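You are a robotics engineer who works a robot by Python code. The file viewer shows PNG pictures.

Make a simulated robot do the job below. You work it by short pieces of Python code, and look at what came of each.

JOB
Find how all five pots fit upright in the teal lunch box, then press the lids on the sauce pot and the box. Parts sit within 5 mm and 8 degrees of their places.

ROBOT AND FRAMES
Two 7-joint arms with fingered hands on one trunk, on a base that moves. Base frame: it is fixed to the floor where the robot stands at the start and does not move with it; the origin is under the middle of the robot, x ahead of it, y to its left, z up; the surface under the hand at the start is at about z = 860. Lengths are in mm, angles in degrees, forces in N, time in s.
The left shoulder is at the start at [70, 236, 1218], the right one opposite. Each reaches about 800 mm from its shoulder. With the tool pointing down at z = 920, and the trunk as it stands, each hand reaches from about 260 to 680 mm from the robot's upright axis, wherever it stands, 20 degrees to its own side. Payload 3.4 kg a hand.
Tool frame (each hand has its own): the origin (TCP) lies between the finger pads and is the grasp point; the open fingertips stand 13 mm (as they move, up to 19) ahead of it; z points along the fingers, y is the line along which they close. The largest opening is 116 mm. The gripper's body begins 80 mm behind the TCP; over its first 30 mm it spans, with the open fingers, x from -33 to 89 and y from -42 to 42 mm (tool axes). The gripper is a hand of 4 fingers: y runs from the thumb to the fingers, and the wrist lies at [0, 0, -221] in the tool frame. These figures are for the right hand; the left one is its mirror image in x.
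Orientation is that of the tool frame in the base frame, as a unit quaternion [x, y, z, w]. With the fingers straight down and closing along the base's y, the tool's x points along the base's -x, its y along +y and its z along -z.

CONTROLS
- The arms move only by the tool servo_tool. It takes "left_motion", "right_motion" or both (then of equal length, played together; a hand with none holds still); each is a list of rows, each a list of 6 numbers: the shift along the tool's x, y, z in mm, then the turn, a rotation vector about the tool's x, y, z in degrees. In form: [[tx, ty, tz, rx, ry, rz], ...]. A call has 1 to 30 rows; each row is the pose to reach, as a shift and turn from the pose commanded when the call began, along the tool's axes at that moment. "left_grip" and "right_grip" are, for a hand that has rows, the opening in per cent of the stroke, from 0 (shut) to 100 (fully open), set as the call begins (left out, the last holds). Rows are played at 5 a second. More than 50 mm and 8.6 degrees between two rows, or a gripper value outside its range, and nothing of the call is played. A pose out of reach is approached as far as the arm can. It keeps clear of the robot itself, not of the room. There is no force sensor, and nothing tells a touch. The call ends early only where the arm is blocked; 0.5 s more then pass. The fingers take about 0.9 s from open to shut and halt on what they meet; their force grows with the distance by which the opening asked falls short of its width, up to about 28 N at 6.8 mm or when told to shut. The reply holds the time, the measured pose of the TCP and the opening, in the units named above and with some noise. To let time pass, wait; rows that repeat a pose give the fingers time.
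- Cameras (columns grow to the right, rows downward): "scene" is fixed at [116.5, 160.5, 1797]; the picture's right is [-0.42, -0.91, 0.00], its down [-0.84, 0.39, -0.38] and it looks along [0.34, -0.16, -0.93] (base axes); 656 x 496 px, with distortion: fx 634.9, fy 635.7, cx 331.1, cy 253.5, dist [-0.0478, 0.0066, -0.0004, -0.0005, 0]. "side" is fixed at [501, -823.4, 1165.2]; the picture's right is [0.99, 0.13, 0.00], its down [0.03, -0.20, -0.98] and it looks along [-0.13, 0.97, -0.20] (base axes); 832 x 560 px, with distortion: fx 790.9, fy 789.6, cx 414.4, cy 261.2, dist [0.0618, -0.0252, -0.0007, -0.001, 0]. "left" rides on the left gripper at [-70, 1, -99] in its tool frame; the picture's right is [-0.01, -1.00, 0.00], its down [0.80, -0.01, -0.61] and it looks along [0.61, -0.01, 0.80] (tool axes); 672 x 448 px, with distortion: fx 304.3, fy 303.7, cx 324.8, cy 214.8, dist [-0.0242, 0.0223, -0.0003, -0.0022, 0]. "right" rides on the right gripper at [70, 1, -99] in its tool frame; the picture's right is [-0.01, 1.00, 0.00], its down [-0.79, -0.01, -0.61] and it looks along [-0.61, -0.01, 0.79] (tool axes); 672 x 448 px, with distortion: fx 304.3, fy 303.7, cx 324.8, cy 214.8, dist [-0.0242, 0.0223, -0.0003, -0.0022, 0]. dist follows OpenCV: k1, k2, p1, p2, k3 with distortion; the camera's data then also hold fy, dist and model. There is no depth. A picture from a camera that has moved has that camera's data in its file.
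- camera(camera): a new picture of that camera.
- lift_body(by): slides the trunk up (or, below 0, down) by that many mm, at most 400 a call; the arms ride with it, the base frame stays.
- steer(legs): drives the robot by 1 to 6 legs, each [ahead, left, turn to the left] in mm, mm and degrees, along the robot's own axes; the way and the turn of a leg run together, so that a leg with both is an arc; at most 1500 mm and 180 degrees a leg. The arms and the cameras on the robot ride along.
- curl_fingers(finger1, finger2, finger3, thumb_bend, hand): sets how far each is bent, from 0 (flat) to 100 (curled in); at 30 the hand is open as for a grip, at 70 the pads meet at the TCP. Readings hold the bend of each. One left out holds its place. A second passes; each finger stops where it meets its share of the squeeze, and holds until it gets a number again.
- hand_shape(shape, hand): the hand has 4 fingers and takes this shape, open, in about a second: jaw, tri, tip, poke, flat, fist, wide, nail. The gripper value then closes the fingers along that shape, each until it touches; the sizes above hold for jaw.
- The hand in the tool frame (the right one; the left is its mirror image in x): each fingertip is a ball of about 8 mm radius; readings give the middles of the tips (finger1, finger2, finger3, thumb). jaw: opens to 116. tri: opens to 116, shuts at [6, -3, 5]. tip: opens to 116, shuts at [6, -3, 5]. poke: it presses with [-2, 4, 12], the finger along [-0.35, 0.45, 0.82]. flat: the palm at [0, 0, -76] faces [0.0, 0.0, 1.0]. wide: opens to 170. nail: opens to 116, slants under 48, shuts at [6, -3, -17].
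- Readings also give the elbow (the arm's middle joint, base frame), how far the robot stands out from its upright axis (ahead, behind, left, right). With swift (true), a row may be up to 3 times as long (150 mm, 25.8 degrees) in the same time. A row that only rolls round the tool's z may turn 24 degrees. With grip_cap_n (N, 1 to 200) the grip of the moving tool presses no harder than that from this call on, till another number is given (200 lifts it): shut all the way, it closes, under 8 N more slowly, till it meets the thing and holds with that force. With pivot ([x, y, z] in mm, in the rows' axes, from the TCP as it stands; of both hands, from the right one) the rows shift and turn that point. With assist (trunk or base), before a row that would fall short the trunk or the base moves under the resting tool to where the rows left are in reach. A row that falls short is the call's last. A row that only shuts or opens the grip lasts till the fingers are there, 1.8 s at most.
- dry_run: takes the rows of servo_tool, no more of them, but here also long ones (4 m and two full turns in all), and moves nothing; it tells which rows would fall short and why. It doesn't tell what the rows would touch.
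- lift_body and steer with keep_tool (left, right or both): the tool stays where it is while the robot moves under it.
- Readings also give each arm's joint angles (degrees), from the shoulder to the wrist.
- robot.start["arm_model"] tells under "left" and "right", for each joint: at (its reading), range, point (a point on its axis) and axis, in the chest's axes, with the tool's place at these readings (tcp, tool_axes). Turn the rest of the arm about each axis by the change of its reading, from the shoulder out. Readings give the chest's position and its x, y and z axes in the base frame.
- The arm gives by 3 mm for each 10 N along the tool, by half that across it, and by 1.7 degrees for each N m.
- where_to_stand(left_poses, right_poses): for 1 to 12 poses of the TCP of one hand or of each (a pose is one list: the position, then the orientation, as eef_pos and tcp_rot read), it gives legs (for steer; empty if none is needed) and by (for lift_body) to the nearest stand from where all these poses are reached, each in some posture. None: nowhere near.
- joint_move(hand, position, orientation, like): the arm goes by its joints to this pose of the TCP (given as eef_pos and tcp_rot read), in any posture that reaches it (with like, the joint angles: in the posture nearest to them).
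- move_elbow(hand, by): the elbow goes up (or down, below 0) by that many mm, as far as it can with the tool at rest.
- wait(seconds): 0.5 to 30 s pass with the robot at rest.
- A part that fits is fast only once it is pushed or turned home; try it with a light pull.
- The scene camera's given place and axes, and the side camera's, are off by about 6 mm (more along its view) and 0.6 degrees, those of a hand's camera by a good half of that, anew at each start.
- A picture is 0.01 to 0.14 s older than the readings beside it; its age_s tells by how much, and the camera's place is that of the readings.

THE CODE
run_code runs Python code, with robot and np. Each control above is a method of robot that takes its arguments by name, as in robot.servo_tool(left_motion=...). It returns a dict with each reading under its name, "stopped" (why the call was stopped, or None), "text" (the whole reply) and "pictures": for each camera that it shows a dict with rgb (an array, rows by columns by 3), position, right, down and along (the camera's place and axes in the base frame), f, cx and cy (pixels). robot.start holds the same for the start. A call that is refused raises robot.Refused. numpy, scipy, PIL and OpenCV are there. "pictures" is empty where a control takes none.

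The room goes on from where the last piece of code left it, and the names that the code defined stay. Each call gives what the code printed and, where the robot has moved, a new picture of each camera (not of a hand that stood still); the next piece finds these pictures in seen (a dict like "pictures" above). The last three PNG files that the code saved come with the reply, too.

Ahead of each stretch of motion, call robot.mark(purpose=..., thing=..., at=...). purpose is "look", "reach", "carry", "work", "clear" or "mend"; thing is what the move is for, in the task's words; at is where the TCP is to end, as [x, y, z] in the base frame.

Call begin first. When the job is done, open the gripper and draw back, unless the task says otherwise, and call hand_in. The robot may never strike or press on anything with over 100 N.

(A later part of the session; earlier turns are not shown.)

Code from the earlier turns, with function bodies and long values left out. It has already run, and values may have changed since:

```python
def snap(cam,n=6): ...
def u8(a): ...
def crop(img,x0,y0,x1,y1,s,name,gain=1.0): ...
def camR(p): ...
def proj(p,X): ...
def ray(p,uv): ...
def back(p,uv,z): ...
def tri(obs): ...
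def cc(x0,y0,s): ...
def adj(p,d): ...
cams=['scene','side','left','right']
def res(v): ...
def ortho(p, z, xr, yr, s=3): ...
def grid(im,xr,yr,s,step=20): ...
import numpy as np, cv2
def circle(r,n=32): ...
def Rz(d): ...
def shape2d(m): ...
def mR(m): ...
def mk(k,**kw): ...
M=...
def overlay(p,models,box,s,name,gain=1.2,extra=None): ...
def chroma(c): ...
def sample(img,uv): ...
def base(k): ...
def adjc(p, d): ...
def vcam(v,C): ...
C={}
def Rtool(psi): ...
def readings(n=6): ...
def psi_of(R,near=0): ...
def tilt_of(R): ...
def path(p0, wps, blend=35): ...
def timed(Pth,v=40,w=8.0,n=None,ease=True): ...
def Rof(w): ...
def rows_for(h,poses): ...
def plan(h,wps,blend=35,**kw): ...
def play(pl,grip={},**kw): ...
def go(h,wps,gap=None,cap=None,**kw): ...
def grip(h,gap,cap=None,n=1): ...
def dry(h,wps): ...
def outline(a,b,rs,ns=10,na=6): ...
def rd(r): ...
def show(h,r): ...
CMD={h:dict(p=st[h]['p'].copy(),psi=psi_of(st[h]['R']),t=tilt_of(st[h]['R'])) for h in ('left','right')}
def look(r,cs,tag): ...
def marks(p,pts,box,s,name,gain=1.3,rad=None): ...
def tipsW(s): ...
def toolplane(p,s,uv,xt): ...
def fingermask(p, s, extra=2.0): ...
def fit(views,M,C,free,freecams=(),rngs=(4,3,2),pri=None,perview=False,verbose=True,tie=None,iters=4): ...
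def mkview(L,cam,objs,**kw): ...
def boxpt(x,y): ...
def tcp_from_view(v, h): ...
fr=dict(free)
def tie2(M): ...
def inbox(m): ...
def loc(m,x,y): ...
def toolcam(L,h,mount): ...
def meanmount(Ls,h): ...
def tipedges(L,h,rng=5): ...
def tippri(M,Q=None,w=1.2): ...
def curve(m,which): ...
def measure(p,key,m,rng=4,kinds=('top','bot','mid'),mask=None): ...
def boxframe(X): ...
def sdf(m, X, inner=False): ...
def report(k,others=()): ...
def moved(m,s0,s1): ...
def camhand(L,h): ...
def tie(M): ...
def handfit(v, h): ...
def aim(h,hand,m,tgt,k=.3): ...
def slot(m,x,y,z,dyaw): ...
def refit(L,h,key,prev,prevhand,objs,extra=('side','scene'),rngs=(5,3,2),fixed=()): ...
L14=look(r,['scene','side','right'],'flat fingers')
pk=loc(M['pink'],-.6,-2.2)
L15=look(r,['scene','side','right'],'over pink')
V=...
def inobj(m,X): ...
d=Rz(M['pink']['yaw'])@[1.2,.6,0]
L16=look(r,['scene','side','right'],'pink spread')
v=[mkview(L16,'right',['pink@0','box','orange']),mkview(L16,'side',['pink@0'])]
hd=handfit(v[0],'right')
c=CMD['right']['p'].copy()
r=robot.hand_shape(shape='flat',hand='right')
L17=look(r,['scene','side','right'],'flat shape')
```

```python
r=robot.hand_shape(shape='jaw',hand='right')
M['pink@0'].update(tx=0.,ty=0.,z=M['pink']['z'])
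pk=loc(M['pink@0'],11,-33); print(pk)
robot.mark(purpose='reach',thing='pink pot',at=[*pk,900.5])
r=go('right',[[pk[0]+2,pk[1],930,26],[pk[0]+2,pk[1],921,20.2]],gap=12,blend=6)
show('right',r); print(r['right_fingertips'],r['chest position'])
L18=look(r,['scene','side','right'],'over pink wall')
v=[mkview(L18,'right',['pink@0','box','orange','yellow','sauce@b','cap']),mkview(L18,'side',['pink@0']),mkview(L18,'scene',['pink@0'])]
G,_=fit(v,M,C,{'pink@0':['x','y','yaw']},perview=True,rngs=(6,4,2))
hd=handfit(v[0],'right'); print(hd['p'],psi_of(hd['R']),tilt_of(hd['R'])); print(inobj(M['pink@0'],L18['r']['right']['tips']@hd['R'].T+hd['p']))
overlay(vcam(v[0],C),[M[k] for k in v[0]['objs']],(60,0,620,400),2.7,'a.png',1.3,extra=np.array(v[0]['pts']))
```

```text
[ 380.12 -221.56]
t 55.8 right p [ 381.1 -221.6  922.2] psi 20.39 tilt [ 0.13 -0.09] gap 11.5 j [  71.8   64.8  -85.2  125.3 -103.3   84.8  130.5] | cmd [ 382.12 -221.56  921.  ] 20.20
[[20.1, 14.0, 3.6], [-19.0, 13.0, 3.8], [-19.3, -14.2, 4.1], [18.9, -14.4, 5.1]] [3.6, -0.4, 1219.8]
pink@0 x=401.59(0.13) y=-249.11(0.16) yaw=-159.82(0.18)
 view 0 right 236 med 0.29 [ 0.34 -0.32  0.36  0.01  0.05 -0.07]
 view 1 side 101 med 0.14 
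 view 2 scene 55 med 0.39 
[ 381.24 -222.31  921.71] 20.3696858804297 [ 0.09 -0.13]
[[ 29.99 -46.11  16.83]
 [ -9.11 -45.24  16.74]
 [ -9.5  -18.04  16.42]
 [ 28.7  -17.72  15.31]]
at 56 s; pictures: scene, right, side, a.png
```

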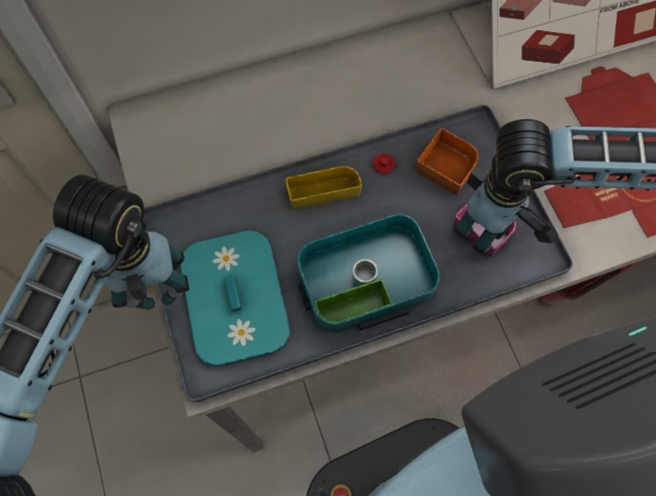

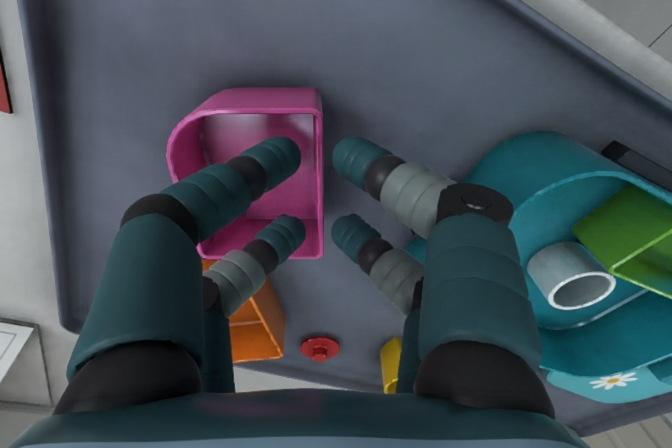

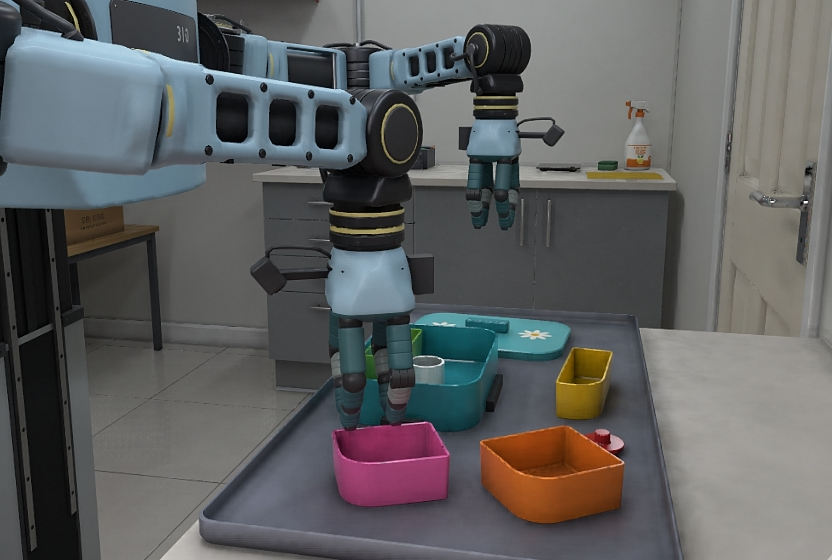

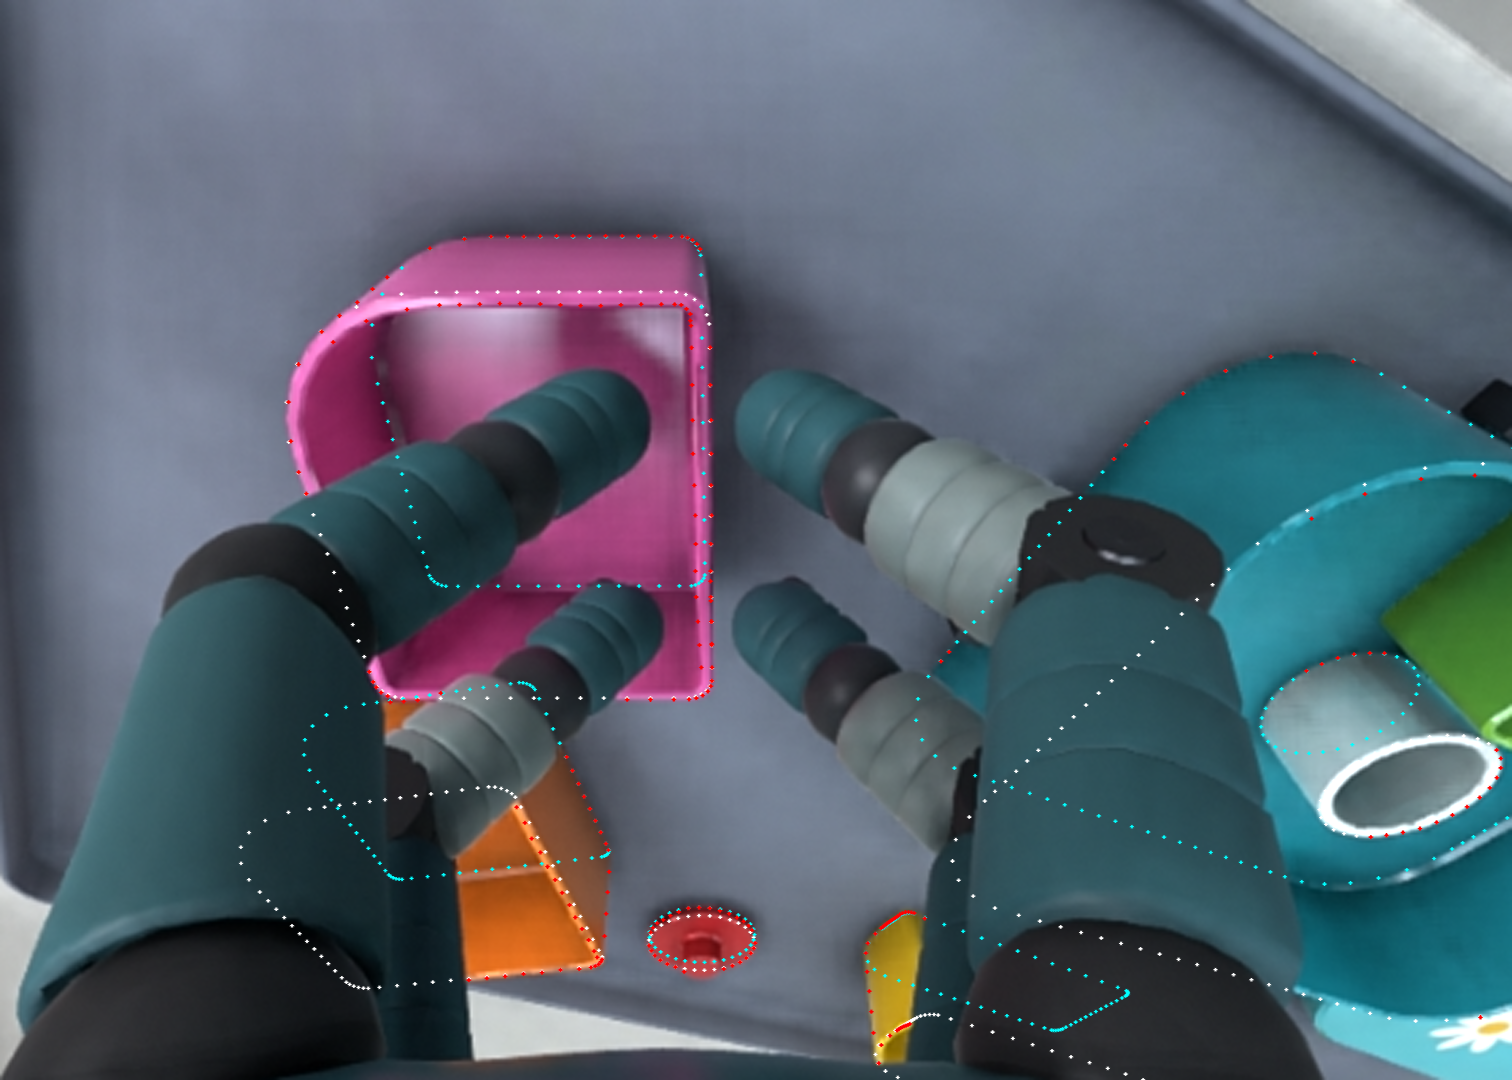

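```python
def lean(dirdeg,a): return [-a*np.sin(np.radians(dirdeg)),a*np.cos(np.radians(dirdeg))]
c=CMD['right']['p'].copy(); d=Rz(M['pink@0']['yaw'])@[.6,-1.4,0]; tl=lean(M['pink@0']['yaw']-90,3.2)
r=go('right',[[c[0]+d[0],c[1]+d[1],898.6,20.1,*tl]],v=8)
show('right',r)
r=grip('right',0,cap=200,n=3)
show('right',r); print(r['right_fingertips'])
L19=look(r,['side','right'],'pink pinched')
M['pink@1']=dict(M['pink@0'])
v=[mkview(L19,'right',['pink@1','box','orange','yellow','sauce@b','cap']),mkview(L19,'side',['pink@1'])]
G,_=fit(v,M,C,{'pink@1':['x','y','z','yaw','tx','ty']},perview=True,rngs=(6,4,2))
hd=handfit(v[0],'right'); print(inobj(M['pink@1'],L19['r']['right']['tips']@hd['R'].T+hd['p']))
TP=boxpt(-28,34)
robot.mark(purpose='carry',thing='pink pot',at=[*TP,908])
c=CMD['right']['p'].copy()
r=go('right',[[c[0],c[1],910,20.1,*tl]],v=5)
show('right',r); print(r['right_fingertips'])
L20=look(r,['side','right'],'pink lifted')
v=refit(L20,'right','pink@2','pink@1',hd,['box','orange','yellow','sauce@b','cap'],extra=('side',),rngs=(7,4,2))
hd=handfit(v[0],'right'); print(inobj(M['pink@2'],L20['r']['right']['tips']@hd['R'].T+hd['p']))
overlay(vcam(v[0],C),[M['pink@2']],(100,50,450,330),4,'a.png',1.3,extra=np.array(v[0]['pts']))
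overlay(vcam(v[1],C),[M['pink@2']],(310,370,480,520),8,'b.png',1.3,extra=np.array(v[1]['pts']))
```

```text
t 57.2 right p [ 380.8 -220.3  897.1] psi 20.29 tilt [-2.9  -1.33] gap 11.5 j [  69.6   62.4  -87.7  124.8 -109.5   84.5  133.4] | cmd [ 381.07 -220.46  898.6 ] 20.10
t 58.7 right p [ 380.6 -220.6  896.9] psi 20.29 tilt [-2.9  -1.33] gap 0.0 j [  69.5   62.5  -87.7  124.9 -109.5   84.4  133.4] | cmd [ 381.07 -220.46  898.6 ] 20.10
[[18.4, 7.2, 4.1], [-19.2, 6.8, 4.0], [-18.8, -5.8, 3.3], [20.0, -5.0, 3.7]]
pink@1 x=400.56(0.15) y=-247.88(0.22) z=901.85(0.15) yaw=-161.33(0.25) tx=0.43(0.21) ty=0.12(0.21)
 view 0 right 164 med 0.22 [-0.32  0.03 -0.22 -0.06  0.02  0.  ]
 view 1 side 97 med 0.11 
[[ 29.89 -38.06  -9.22]
 [ -7.7  -38.75  -8.97]
 [ -7.66 -26.22  -7.49]
 [ 31.14 -25.87  -8.07]]
t 59.9 right p [ 379.4 -220.3  909.3] psi 20.29 tilt [-2.9  -1.33] gap 0.0 j [  70.5   62.7  -86.7  125.7 -108.1   85.8  133.5] | cmd [ 381.07 -220.46  910.  ] 20.10
[[18.4, 7.2, 4.1], [-19.2, 6.8, 4.0], [-18.8, -5.8, 3.3], [20.0, -5.0, 3.7]]
pink@2 x=400.75(0.15) y=-247.23(0.22) z=913.02(0.15) yaw=-161.51(0.25) tx=0.24(0.21) ty=0.02(0.21)
 view 0 right 167 med 0.19 [-0.89 -0.4  -0.29 -0.02 -0.06  0.  ]
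 view 1 side 98 med 0.17 
[[ 29.97 -37.89  -9.22]
 [ -7.62 -38.72  -8.92]
 [ -7.62 -26.17  -7.5 ]
 [ 31.18 -25.69  -8.12]]
at 60 s; pictures: scene, right, side, a.png, b.png
```

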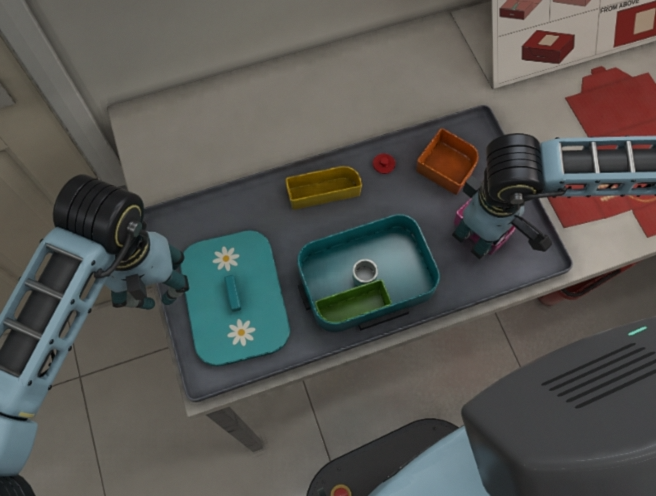

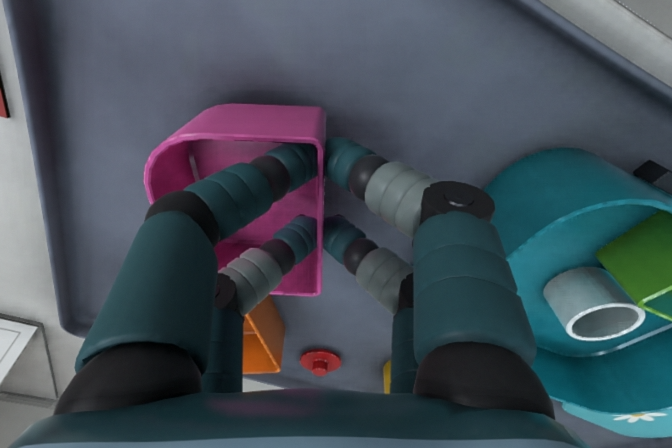

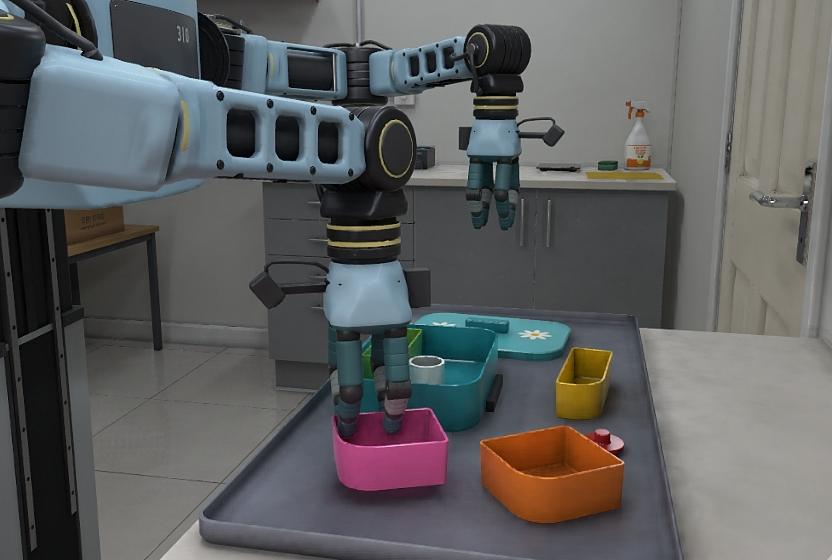

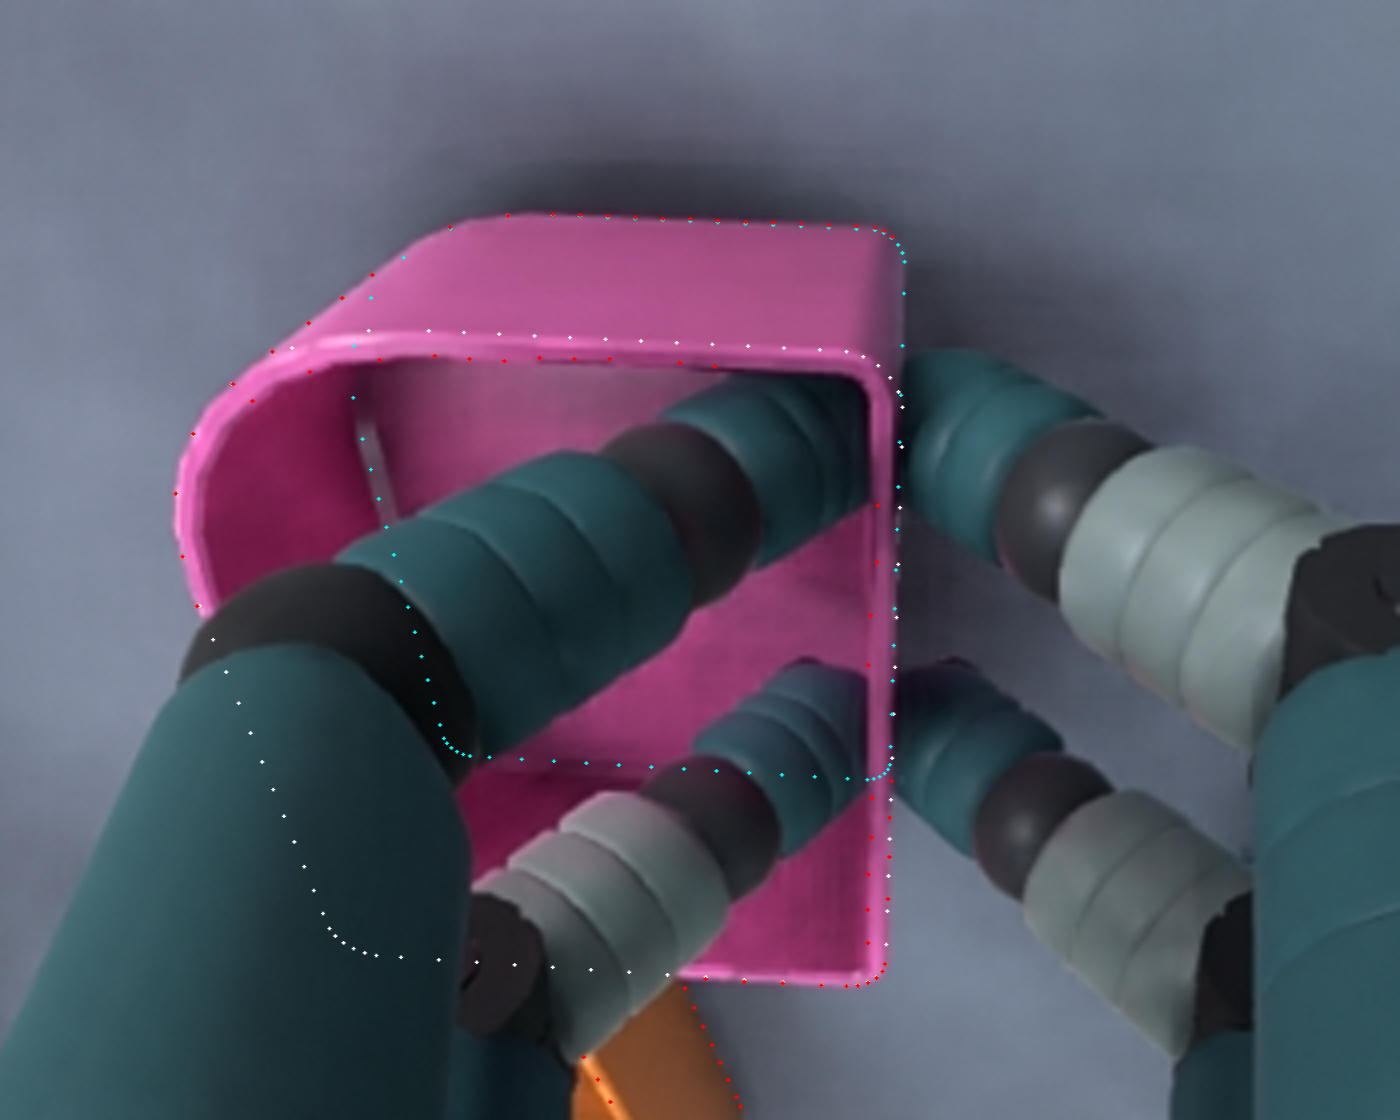

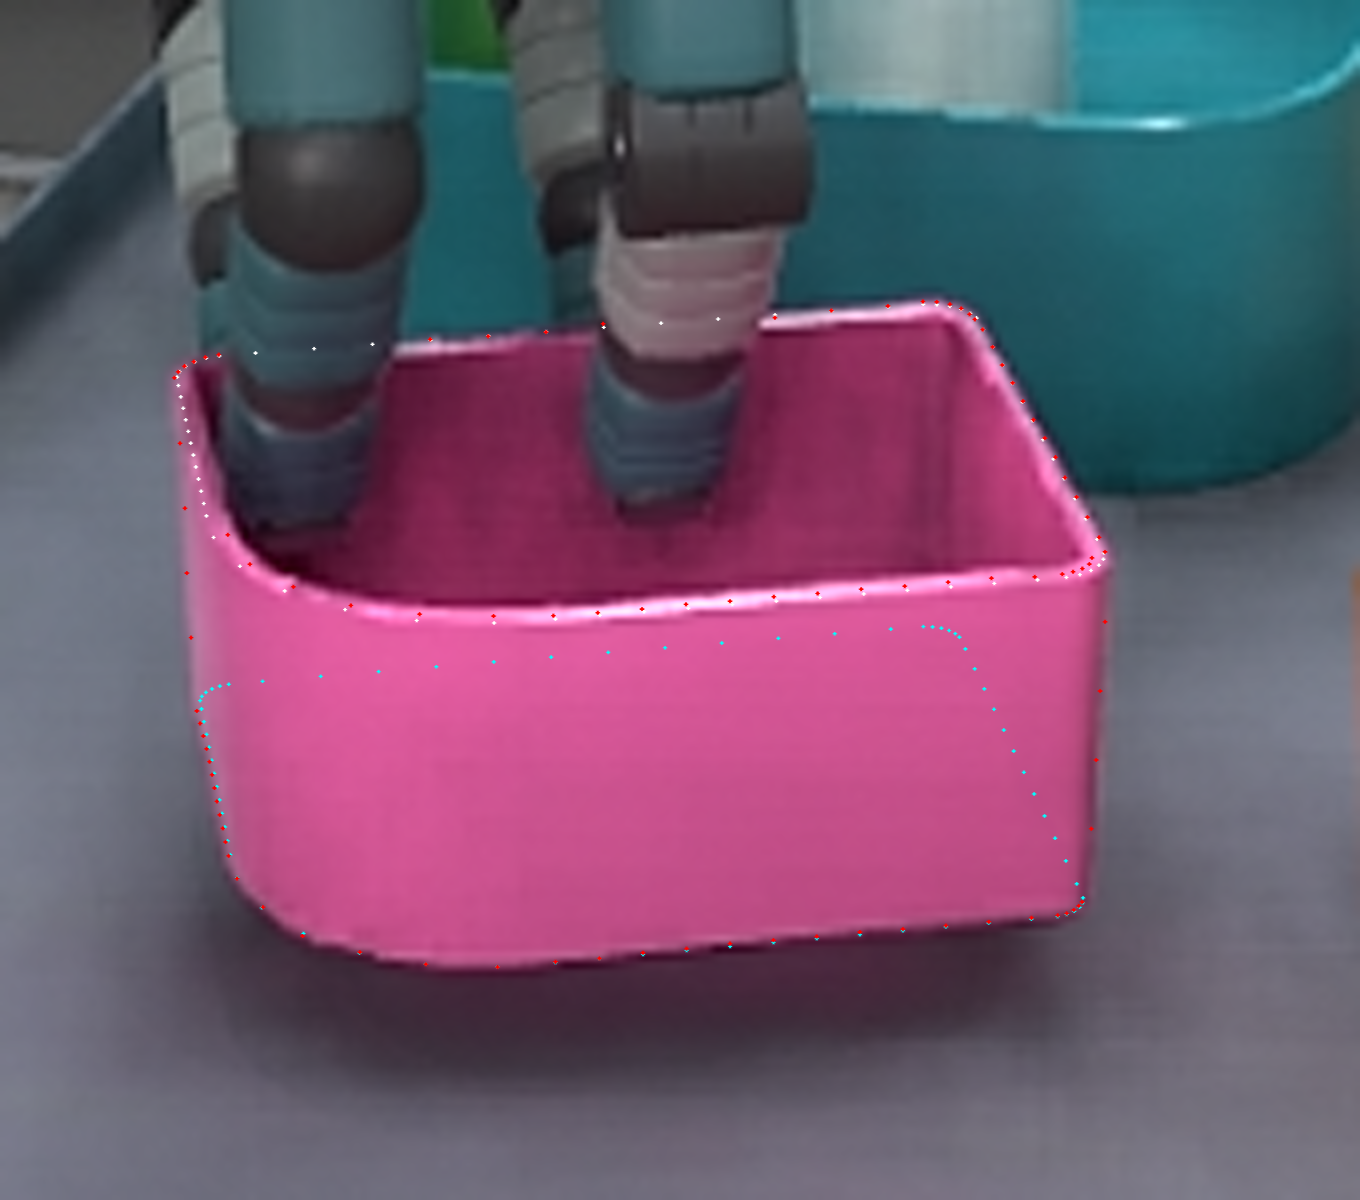

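```python
def aim(h,hand,m,tgt,k=.3,near=None):
    dR=mR(tgt)@mR(m).T; p=dR@(hand['p']-[m['x'],m['y'],m['z']])+[tgt['x'],tgt['y'],tgt['z']]; R=dR@hand['R']
    p=p+k*(CMD[h]['p']-hand['p']); return [*p,psi_of(R,CMD[h]['psi'] if near is None else near),*tilt_of(R)]
w=aim('right',hd,M['pink@2'],slot(M['pink'],-60.5,23,954.5,90),k=0,near=175); print(np.round(w,2))
c=CMD['right']['p'].copy()
w1=[c[0],c[1],966,25,*CMD['right']['t']]; w2=list(w); w2[2]=966; w2[3]-=3
pl=plan('right',[w1,w2,w],blend=25,v=30); print(len(pl))
r=play({'right':pl})
show('right',r)
L21=look(r,['scene','side','right'],'pink over place')
v=refit(L21,'right','pink@3','pink@2',hd,['box','green@b','sauce@b','lid'],rngs=(7,4,2))
hd=handfit(v[0],'right'); print(hd['p'],psi_of(hd['R']),tilt_of(hd['R'])); print(inobj(M['pink@3'],L21['r']['right']['tips']@hd['R'].T+hd['p']))
report('pink@3',['sauce@b','green@b'])
overlay(vcam(v[0],C),[M[k] for k in v[0]['objs']],(60,0,620,400),2.7,'a.png',1.3,extra=np.array(v[0]['pts']))
overlay(vcam(v[1],C),[M['pink@3']],(390,260,530,380),9,'b.png',1.3,extra=np.array(v[1]['pts']))
```

```text
[440.63 -11.97 949.88 177.03   3.32   0.09]
23
t 65.6 right p [440.2 -10.2 948.1] psi 176.91 tilt [3.33 0.02] gap 0.0 j [ 81.1  21.6 -88.2  97.1 -97.8  86.2 -11.6] | cmd [440.63 -11.97 949.88] 177.03
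pink@3 x=429.88(0.16) y=22.33(0.24) z=952.97(0.20) yaw=-3.87(0.36) tx=-0.14(0.33) ty=0.53(0.25)
 view 0 right 160 med 0.31 [-1.39 -0.42  0.07  0.03 -0.08 -0.08]
 view 1 side 83 med 0.25 
 view 2 scene 55 med 0.34 
[439.34 -10.52 948.9 ] 176.90975997603297 [ 3.31 -0.07]
[[ 30.23 -38.81  -8.46]
 [ -7.38 -38.93  -8.61]
 [ -7.16 -26.39  -7.14]
 [ 29.66 -27.    -8.34]]
pink@3 in box [-62.24  20.78  42.71   0.95] up vec in box (deg) [-0.19  0.52]
   top x[-96.8 -27.3] y[-21.4 62.9] z[952.6 953.4] walls +-97.0 +-66.7 gap box 0.2 sauce@b 4.6 green@b 1.2
   bot x[-94.9 -28.9] y[-20.0 60.9] z[917.2 918.0] walls +-97.0 +-66.7 gap box 2.1 sauce@b 6.3 green@b 2.6
at 66 s; pictures: scene, right, side, a.png, b.png
```

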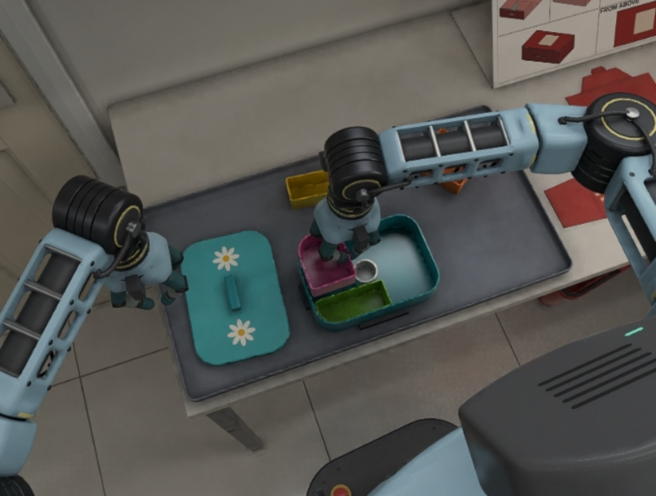

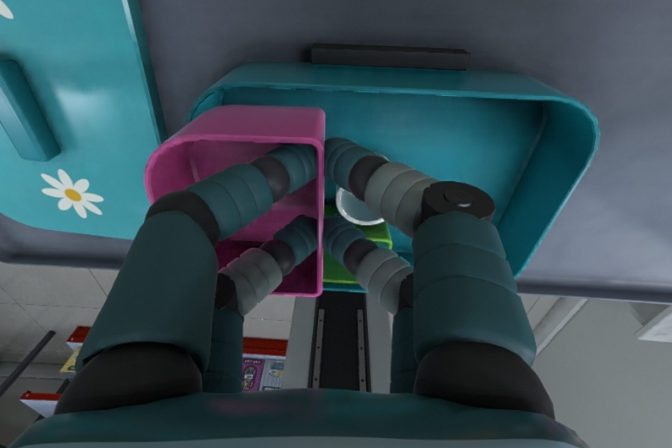

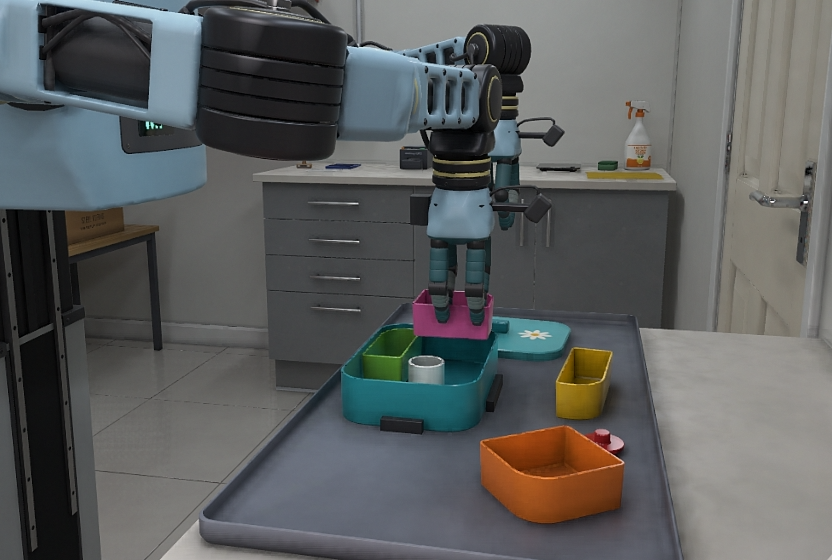

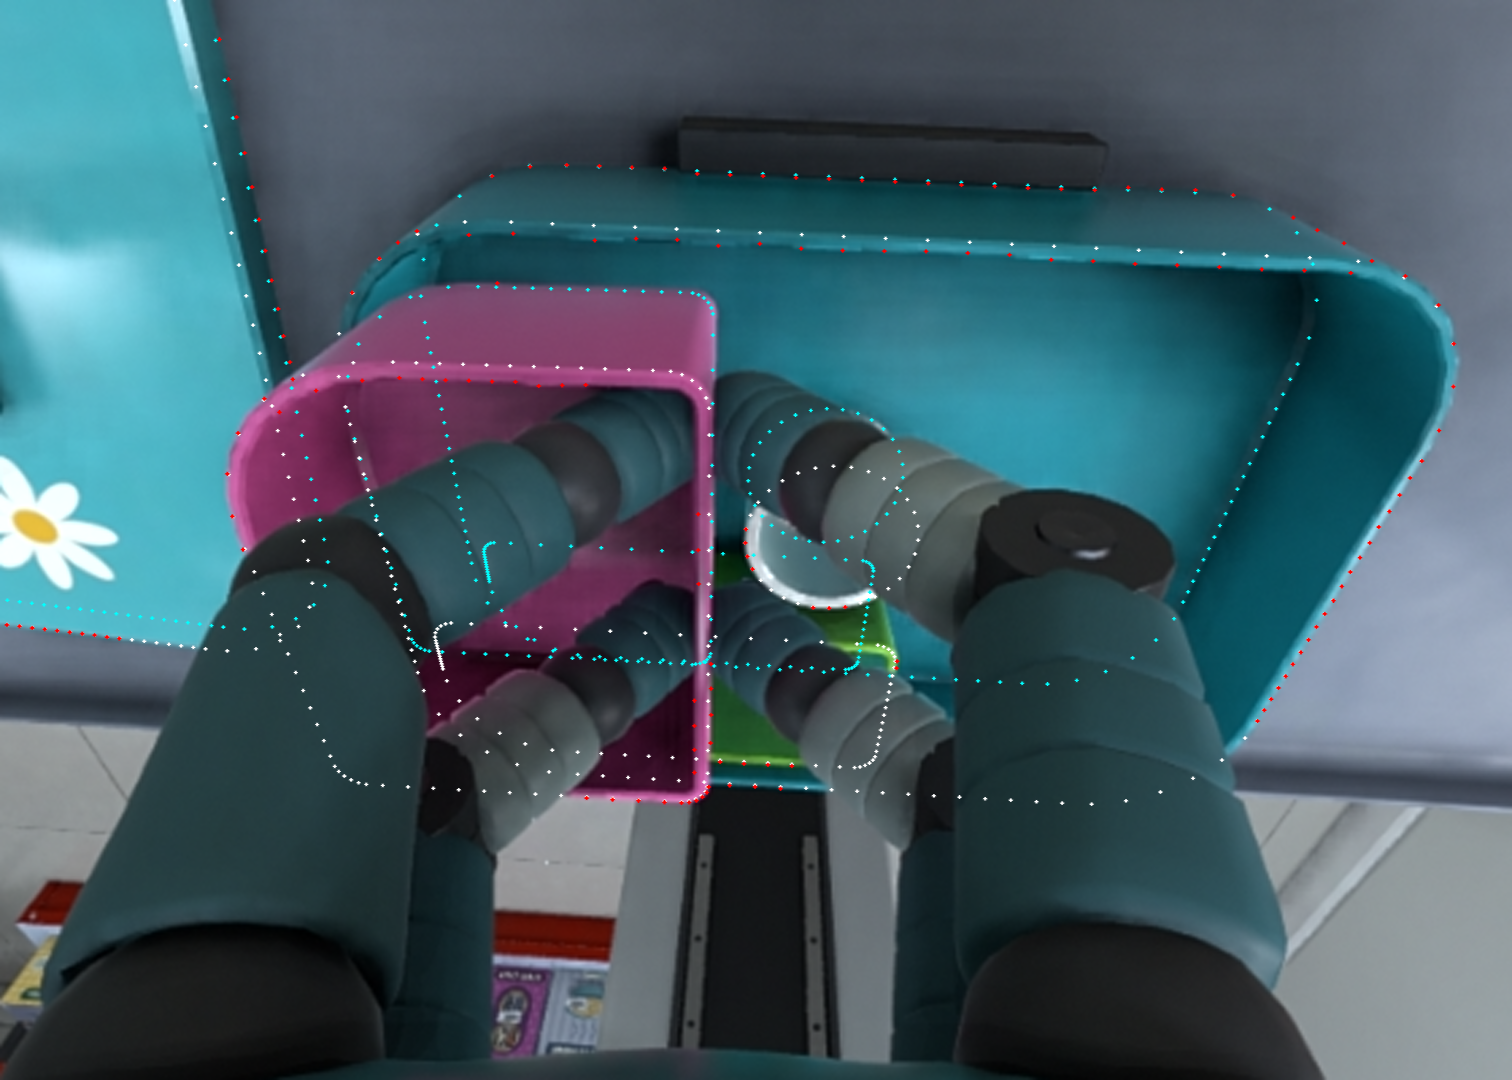

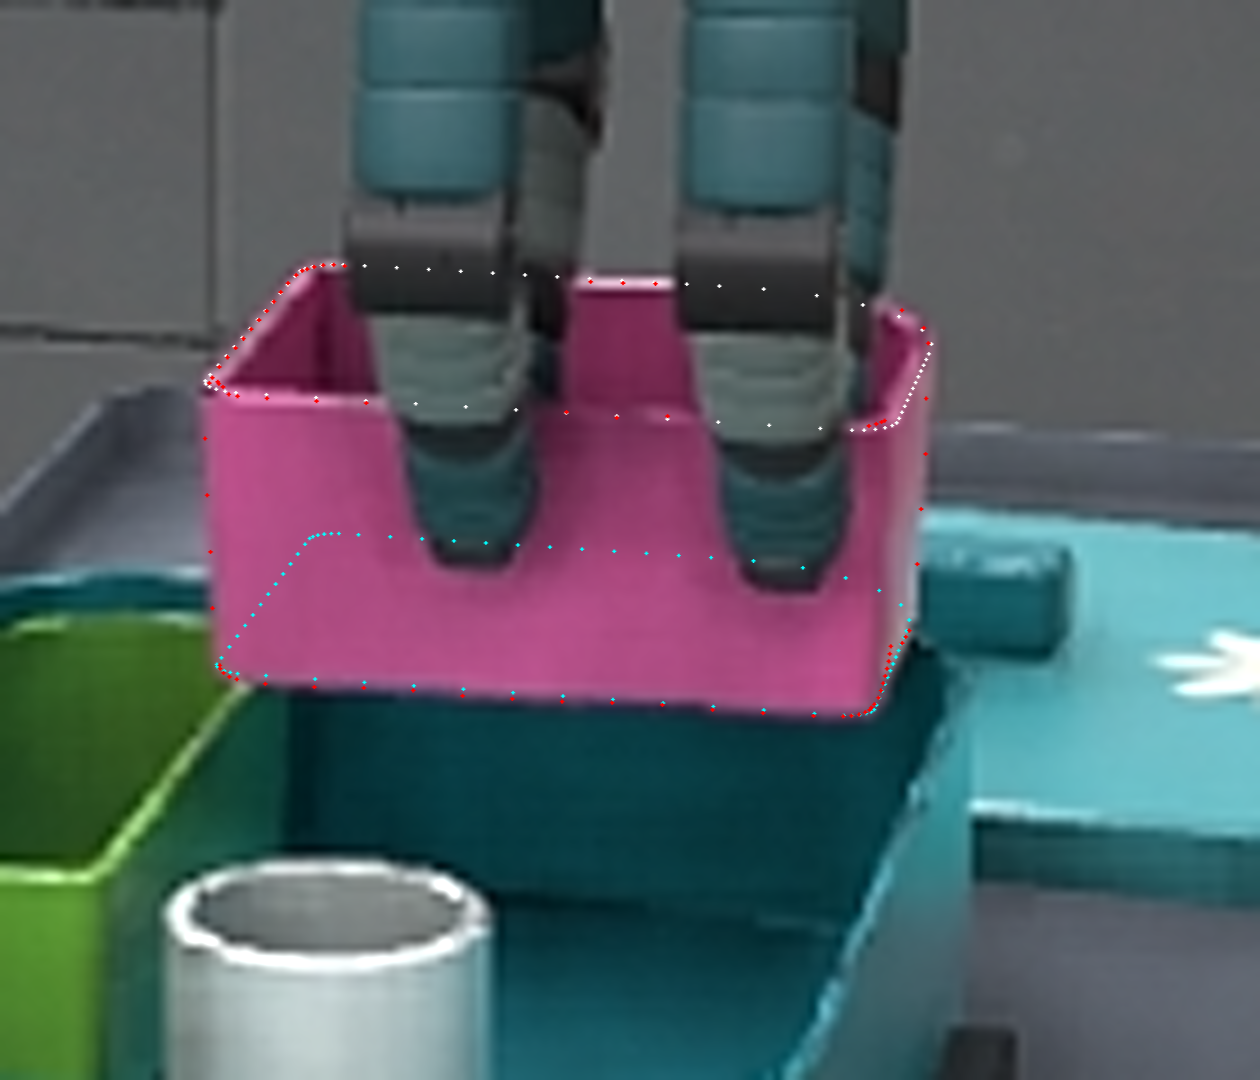

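```python
V+=v+[mkview(L18,'right',['box','orange','yellow','sauce@b','cap','green@b']),mkview(L21,'scene',['box','sauce@b']),mkview(L21,'side',['box','sauce@b','green@b'])]
fr['pink@3']=['x','y','z','yaw','tx','ty']; fr['lid']=['x','y','yaw','a','b','z','R','h']
G,rr=fit(V,M,C,fr,cams,tie=tie2,perview=True,rngs=(3,2),pri=tippri)
hd=handfit(v[0],'right'); print(hd['p'],psi_of(hd['R']),tilt_of(hd['R']))
report('pink@3',['sauce@b','green@b']); report('green@b'); print(inbox(M['sauce@b']))
```

```text
orange x=527.19(0.36) y=-248.87(0.42) yaw=-149.10(0.13) a=83.70(0.22) b=78.57(0.28) z=901.48(0.67) h=35.45(0.15) tp=1.76(0.12) R=27.82(0.27) w=2.26(0.09) r=5.52(0.17)
pink x=401.88(0.35) y=-247.06(0.40) yaw=-159.32(0.14) a=83.48(0.21) b=68.76(0.21)
yellow x=570.70(0.32) y=-37.89(0.36) yaw=-101.59(0.13) a=118.97(0.29) b=43.59(0.19)
green x=615.82(0.47) y=124.73(0.49) yaw=-86.83(0.17) a=108.94(0.32) b=43.41(0.19)
box x=403.94(0.28) y=-38.20(0.31) yaw=-94.79(0.10) a=197.79(0.36) b=137.33(0.29) z=910.49(0.67) h=44.23(0.32) tp=0.08(0.17) R=32.32(0.30) w=1.93(0.15)
lid x=460.16(0.47) y=164.25(0.45) yaw=-10.12(0.15) a=202.90(0.50) b=144.31(0.39) z=875.22(0.72) R=36.09(0.70) h=10.50(0.53)
sauce x=512.97(0.30) y=-133.44(0.35) z=893.77(0.69) a=37.98(0.16) h=27.05(0.31) w=2.75(0.13)
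cap x=576.07(0.38) y=-153.18(0.40) z=870.88(0.72) a=37.30(0.23)
_b scene=0.16(0.08) side=0.06(0.10) left=0.33(0.13) right=0.23(0.10)
sauce@h x=403.32(0.45) y=-33.25(0.69) z=913.69(0.78)
sauce@b x=405.17(0.29) y=-34.47(0.34) z=897.68(0.68)
_t r=7.95(0.23)
green@2 x=360.81(0.37) y=1.53(0.39) z=955.03(0.74) yaw=85.92(0.26) tx=-0.11(0.32) ty=-3.18(0.42)
green@b x=363.46(0.37) y=5.82(0.41) z=905.37(0.68) yaw=85.33(0.28)
pink@3 x=429.91(0.34) y=22.04(0.39) z=953.19(0.69) yaw=-3.98(0.38) tx=-0.11(0.33) ty=0.47(0.27)
scene [  5.28  -2.37 -10.98   0.16  -0.05  -0.34]
side [ 0.5   0.53 -4.35  0.28 -0.22 -0.07]
left [-1.04 -0.33  0.85  0.08 -0.41 -0.16]
right [ 2.49 -0.31 -0.8  -0.2   0.26 -0.17]
 view 0 scene 684 med 0.14 
 view 1 side 600 med 0.16 
 view 2 left 378 med 0.16 [ 0.32 -0.09  0.46  0.    0.02  0.02]
 view 3 right 417 med 0.11 [ 0.75 -0.24 -0.17 -0.    0.05  0.03]
 view 4 right 305 med 0.14 [ 0.55  0.09 -0.2  -0.04 -0.01 -0.01]
 view 5 right 178 med 0.22 [0.41 0.44 0.98 0.03 0.07 0.06]
 view 6 right 118 med 0.11 [-0.22  0.43 -0.66 -0.01 -0.01 -0.01]
 view 7 side 14 med 0.15 
 view 8 right 116 med 0.13 [ 0.4  -0.29  0.28  0.07  0.06 -0.04]
 view 9 right 263 med 0.14 [ 0.62 -0.54 -0.1  -0.01  0.03  0.  ]
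 view 10 left 120 med 0.35 [-0.71 -0.   -0.5  -0.03 -0.06 -0.12]
 view 11 scene 140 med 0.17 
 view 12 side 14 med 0.16 
 view 13 left 238 med 0.23 [ 0.88  1.09  0.17 -0.01  0.03  0.09]
 view 14 side 54 med 0.22 
 view 15 scene 32 med 0.15 
 view 16 left 19 med 0.23 [-0.33 -0.31 -0.14  0.01 -0.04 -0.02]
 view 17 side 62 med 0.15 
 view 18 scene 172 med 0.14 
 view 19 right 302 med 0.13 [-0.4  -0.05  0.04  0.02 -0.05  0.02]
 view 20 right 196 med 0.14 [ 0.72  0.04 -0.52 -0.04  0.04  0.  ]
 view 21 right 161 med 0.28 [-1.16 -0.24  0.18  0.04 -0.06 -0.05]
 view 22 side 83 med 0.26 
 view 23 scene 57 med 0.33 
 view 24 right 168 med 0.19 [ 0.31 -0.37  0.49 -0.04  0.02 -0.03]
 view 25 scene 101 med 0.18 
 view 26 side 148 med 0.24 
[439.13 -10.79 948.89] 176.90007749952414 [ 3.27 -0.08]
pink@3 in box [-62.2   20.85  42.69   0.81] up vec in box (deg) [-0.15  0.45]
   top x[-96.7 -27.4] y[-21.3 63.0] z[952.8 953.6] walls +-97.0 +-66.7 gap box 0.2 sauce@b 4.7 green@b 1.2
   bot x[-94.9 -29.0] y[-19.8 60.9] z[917.4 918.1] walls +-97.0 +-66.7 gap box 2.1 sauce@b 6.4 green@b 2.6
green@b in box [-40.49 -44.02  -5.13   0.12] up vec in box (deg) [0. 0.]
   top x[-95.0 14.0] y[-65.8 -22.2] z[905.4 905.4] walls +-97.0 +-66.7 gap box 0.9 
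   bot x[-93.2 12.2] y[-64.0 -24.0] z[869.9 869.9] walls +-97.0 +-66.7 gap box 2.6 
[ -3.82   0.91 -12.82   4.79]
at 66 s; pictures: none, as the robot has not moved
```

```python
w=aim('right',hd,M['pink@3'],slot(M['pink'],-61.1,23.1,923,90),k=.8); print(np.round(w,2))
mid=list(w); mid[2]=CMD['right']['p'][2]-5
r=go('right',[mid,w],v=8,blend=3)
show('right',r)
L22=look(r,['scene','side','right'],'pink entering')
v=refit(L22,'right','pink@4','pink@3',hd,['box','green@b','sauce@b','lid'],rngs=(6,4,2))
hd=handfit(v[0],'right'); print(hd['p'],psi_of(hd['R']),tilt_of(hd['R'])); tw=L22['r']['right']['tips']@hd['R'].T+hd['p']; print(boxframe(tw)+[0,0,M['box']['z']])
report('pink@4',['sauce@b','green@b'])
overlay(vcam(v[0],C),[M[k] for k in v[0]['objs']],(60,0,672,400),2.5,'a.png',1.3,extra=np.array(v[0]['pts']))
overlay(vcam(v[1],C),[M['pink@4']],(390,290,510,400),10,'b.png',1.3,extra=np.array(v[1]['pts']))
```

```text
[442.05 -13.14 919.5  176.09   3.38  -0.59]
t 67.1 right p [440.4 -12.5 920.4] psi 176.32 tilt [ 3.53 -0.69] gap 0.0 j [  78.5   21.9  -90.4   96.5 -101.1   83.   -11.3] | cmd [442.05 -13.14 919.5 ] 176.09
pink@4 x=432.09(0.18) y=19.69(0.27) z=924.26(0.23) yaw=-4.99(0.36) tx=-0.02(0.37) ty=0.07(0.26)
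 view 0 right 161 med 0.25 [-0.11  0.81 -0.14  0.05  0.01 -0.04]
 view 1 side 47 med 0.19 
 view 2 scene 32 med 0.22 
[440.65 -12.99 919.61] 176.34708730689593 [ 3.32 -0.71]
[[-21.61  53.05 915.25]
 [-21.26  15.45 915.05]
 [-33.8   15.58 916.49]
 [-33.42  52.41 915.34]]
pink@4 in box [-60.04  23.22  13.76  -0.21] up vec in box (deg) [-0.03  0.07]
   top x[-94.5 -25.5] y[-18.6 65.0] z[924.2 924.3] walls +-97.0 +-66.7 gap box 1.8 sauce@b 2.9 green@b 3.7
   bot x[-92.8 -27.3] y[-16.9 63.2] z[888.8 888.9] walls +-97.0 +-66.7 gap box 3.6 sauce@b 4.6 green@b 5.4
at 67 s; pictures: scene, right, side, a.png, b.png
```

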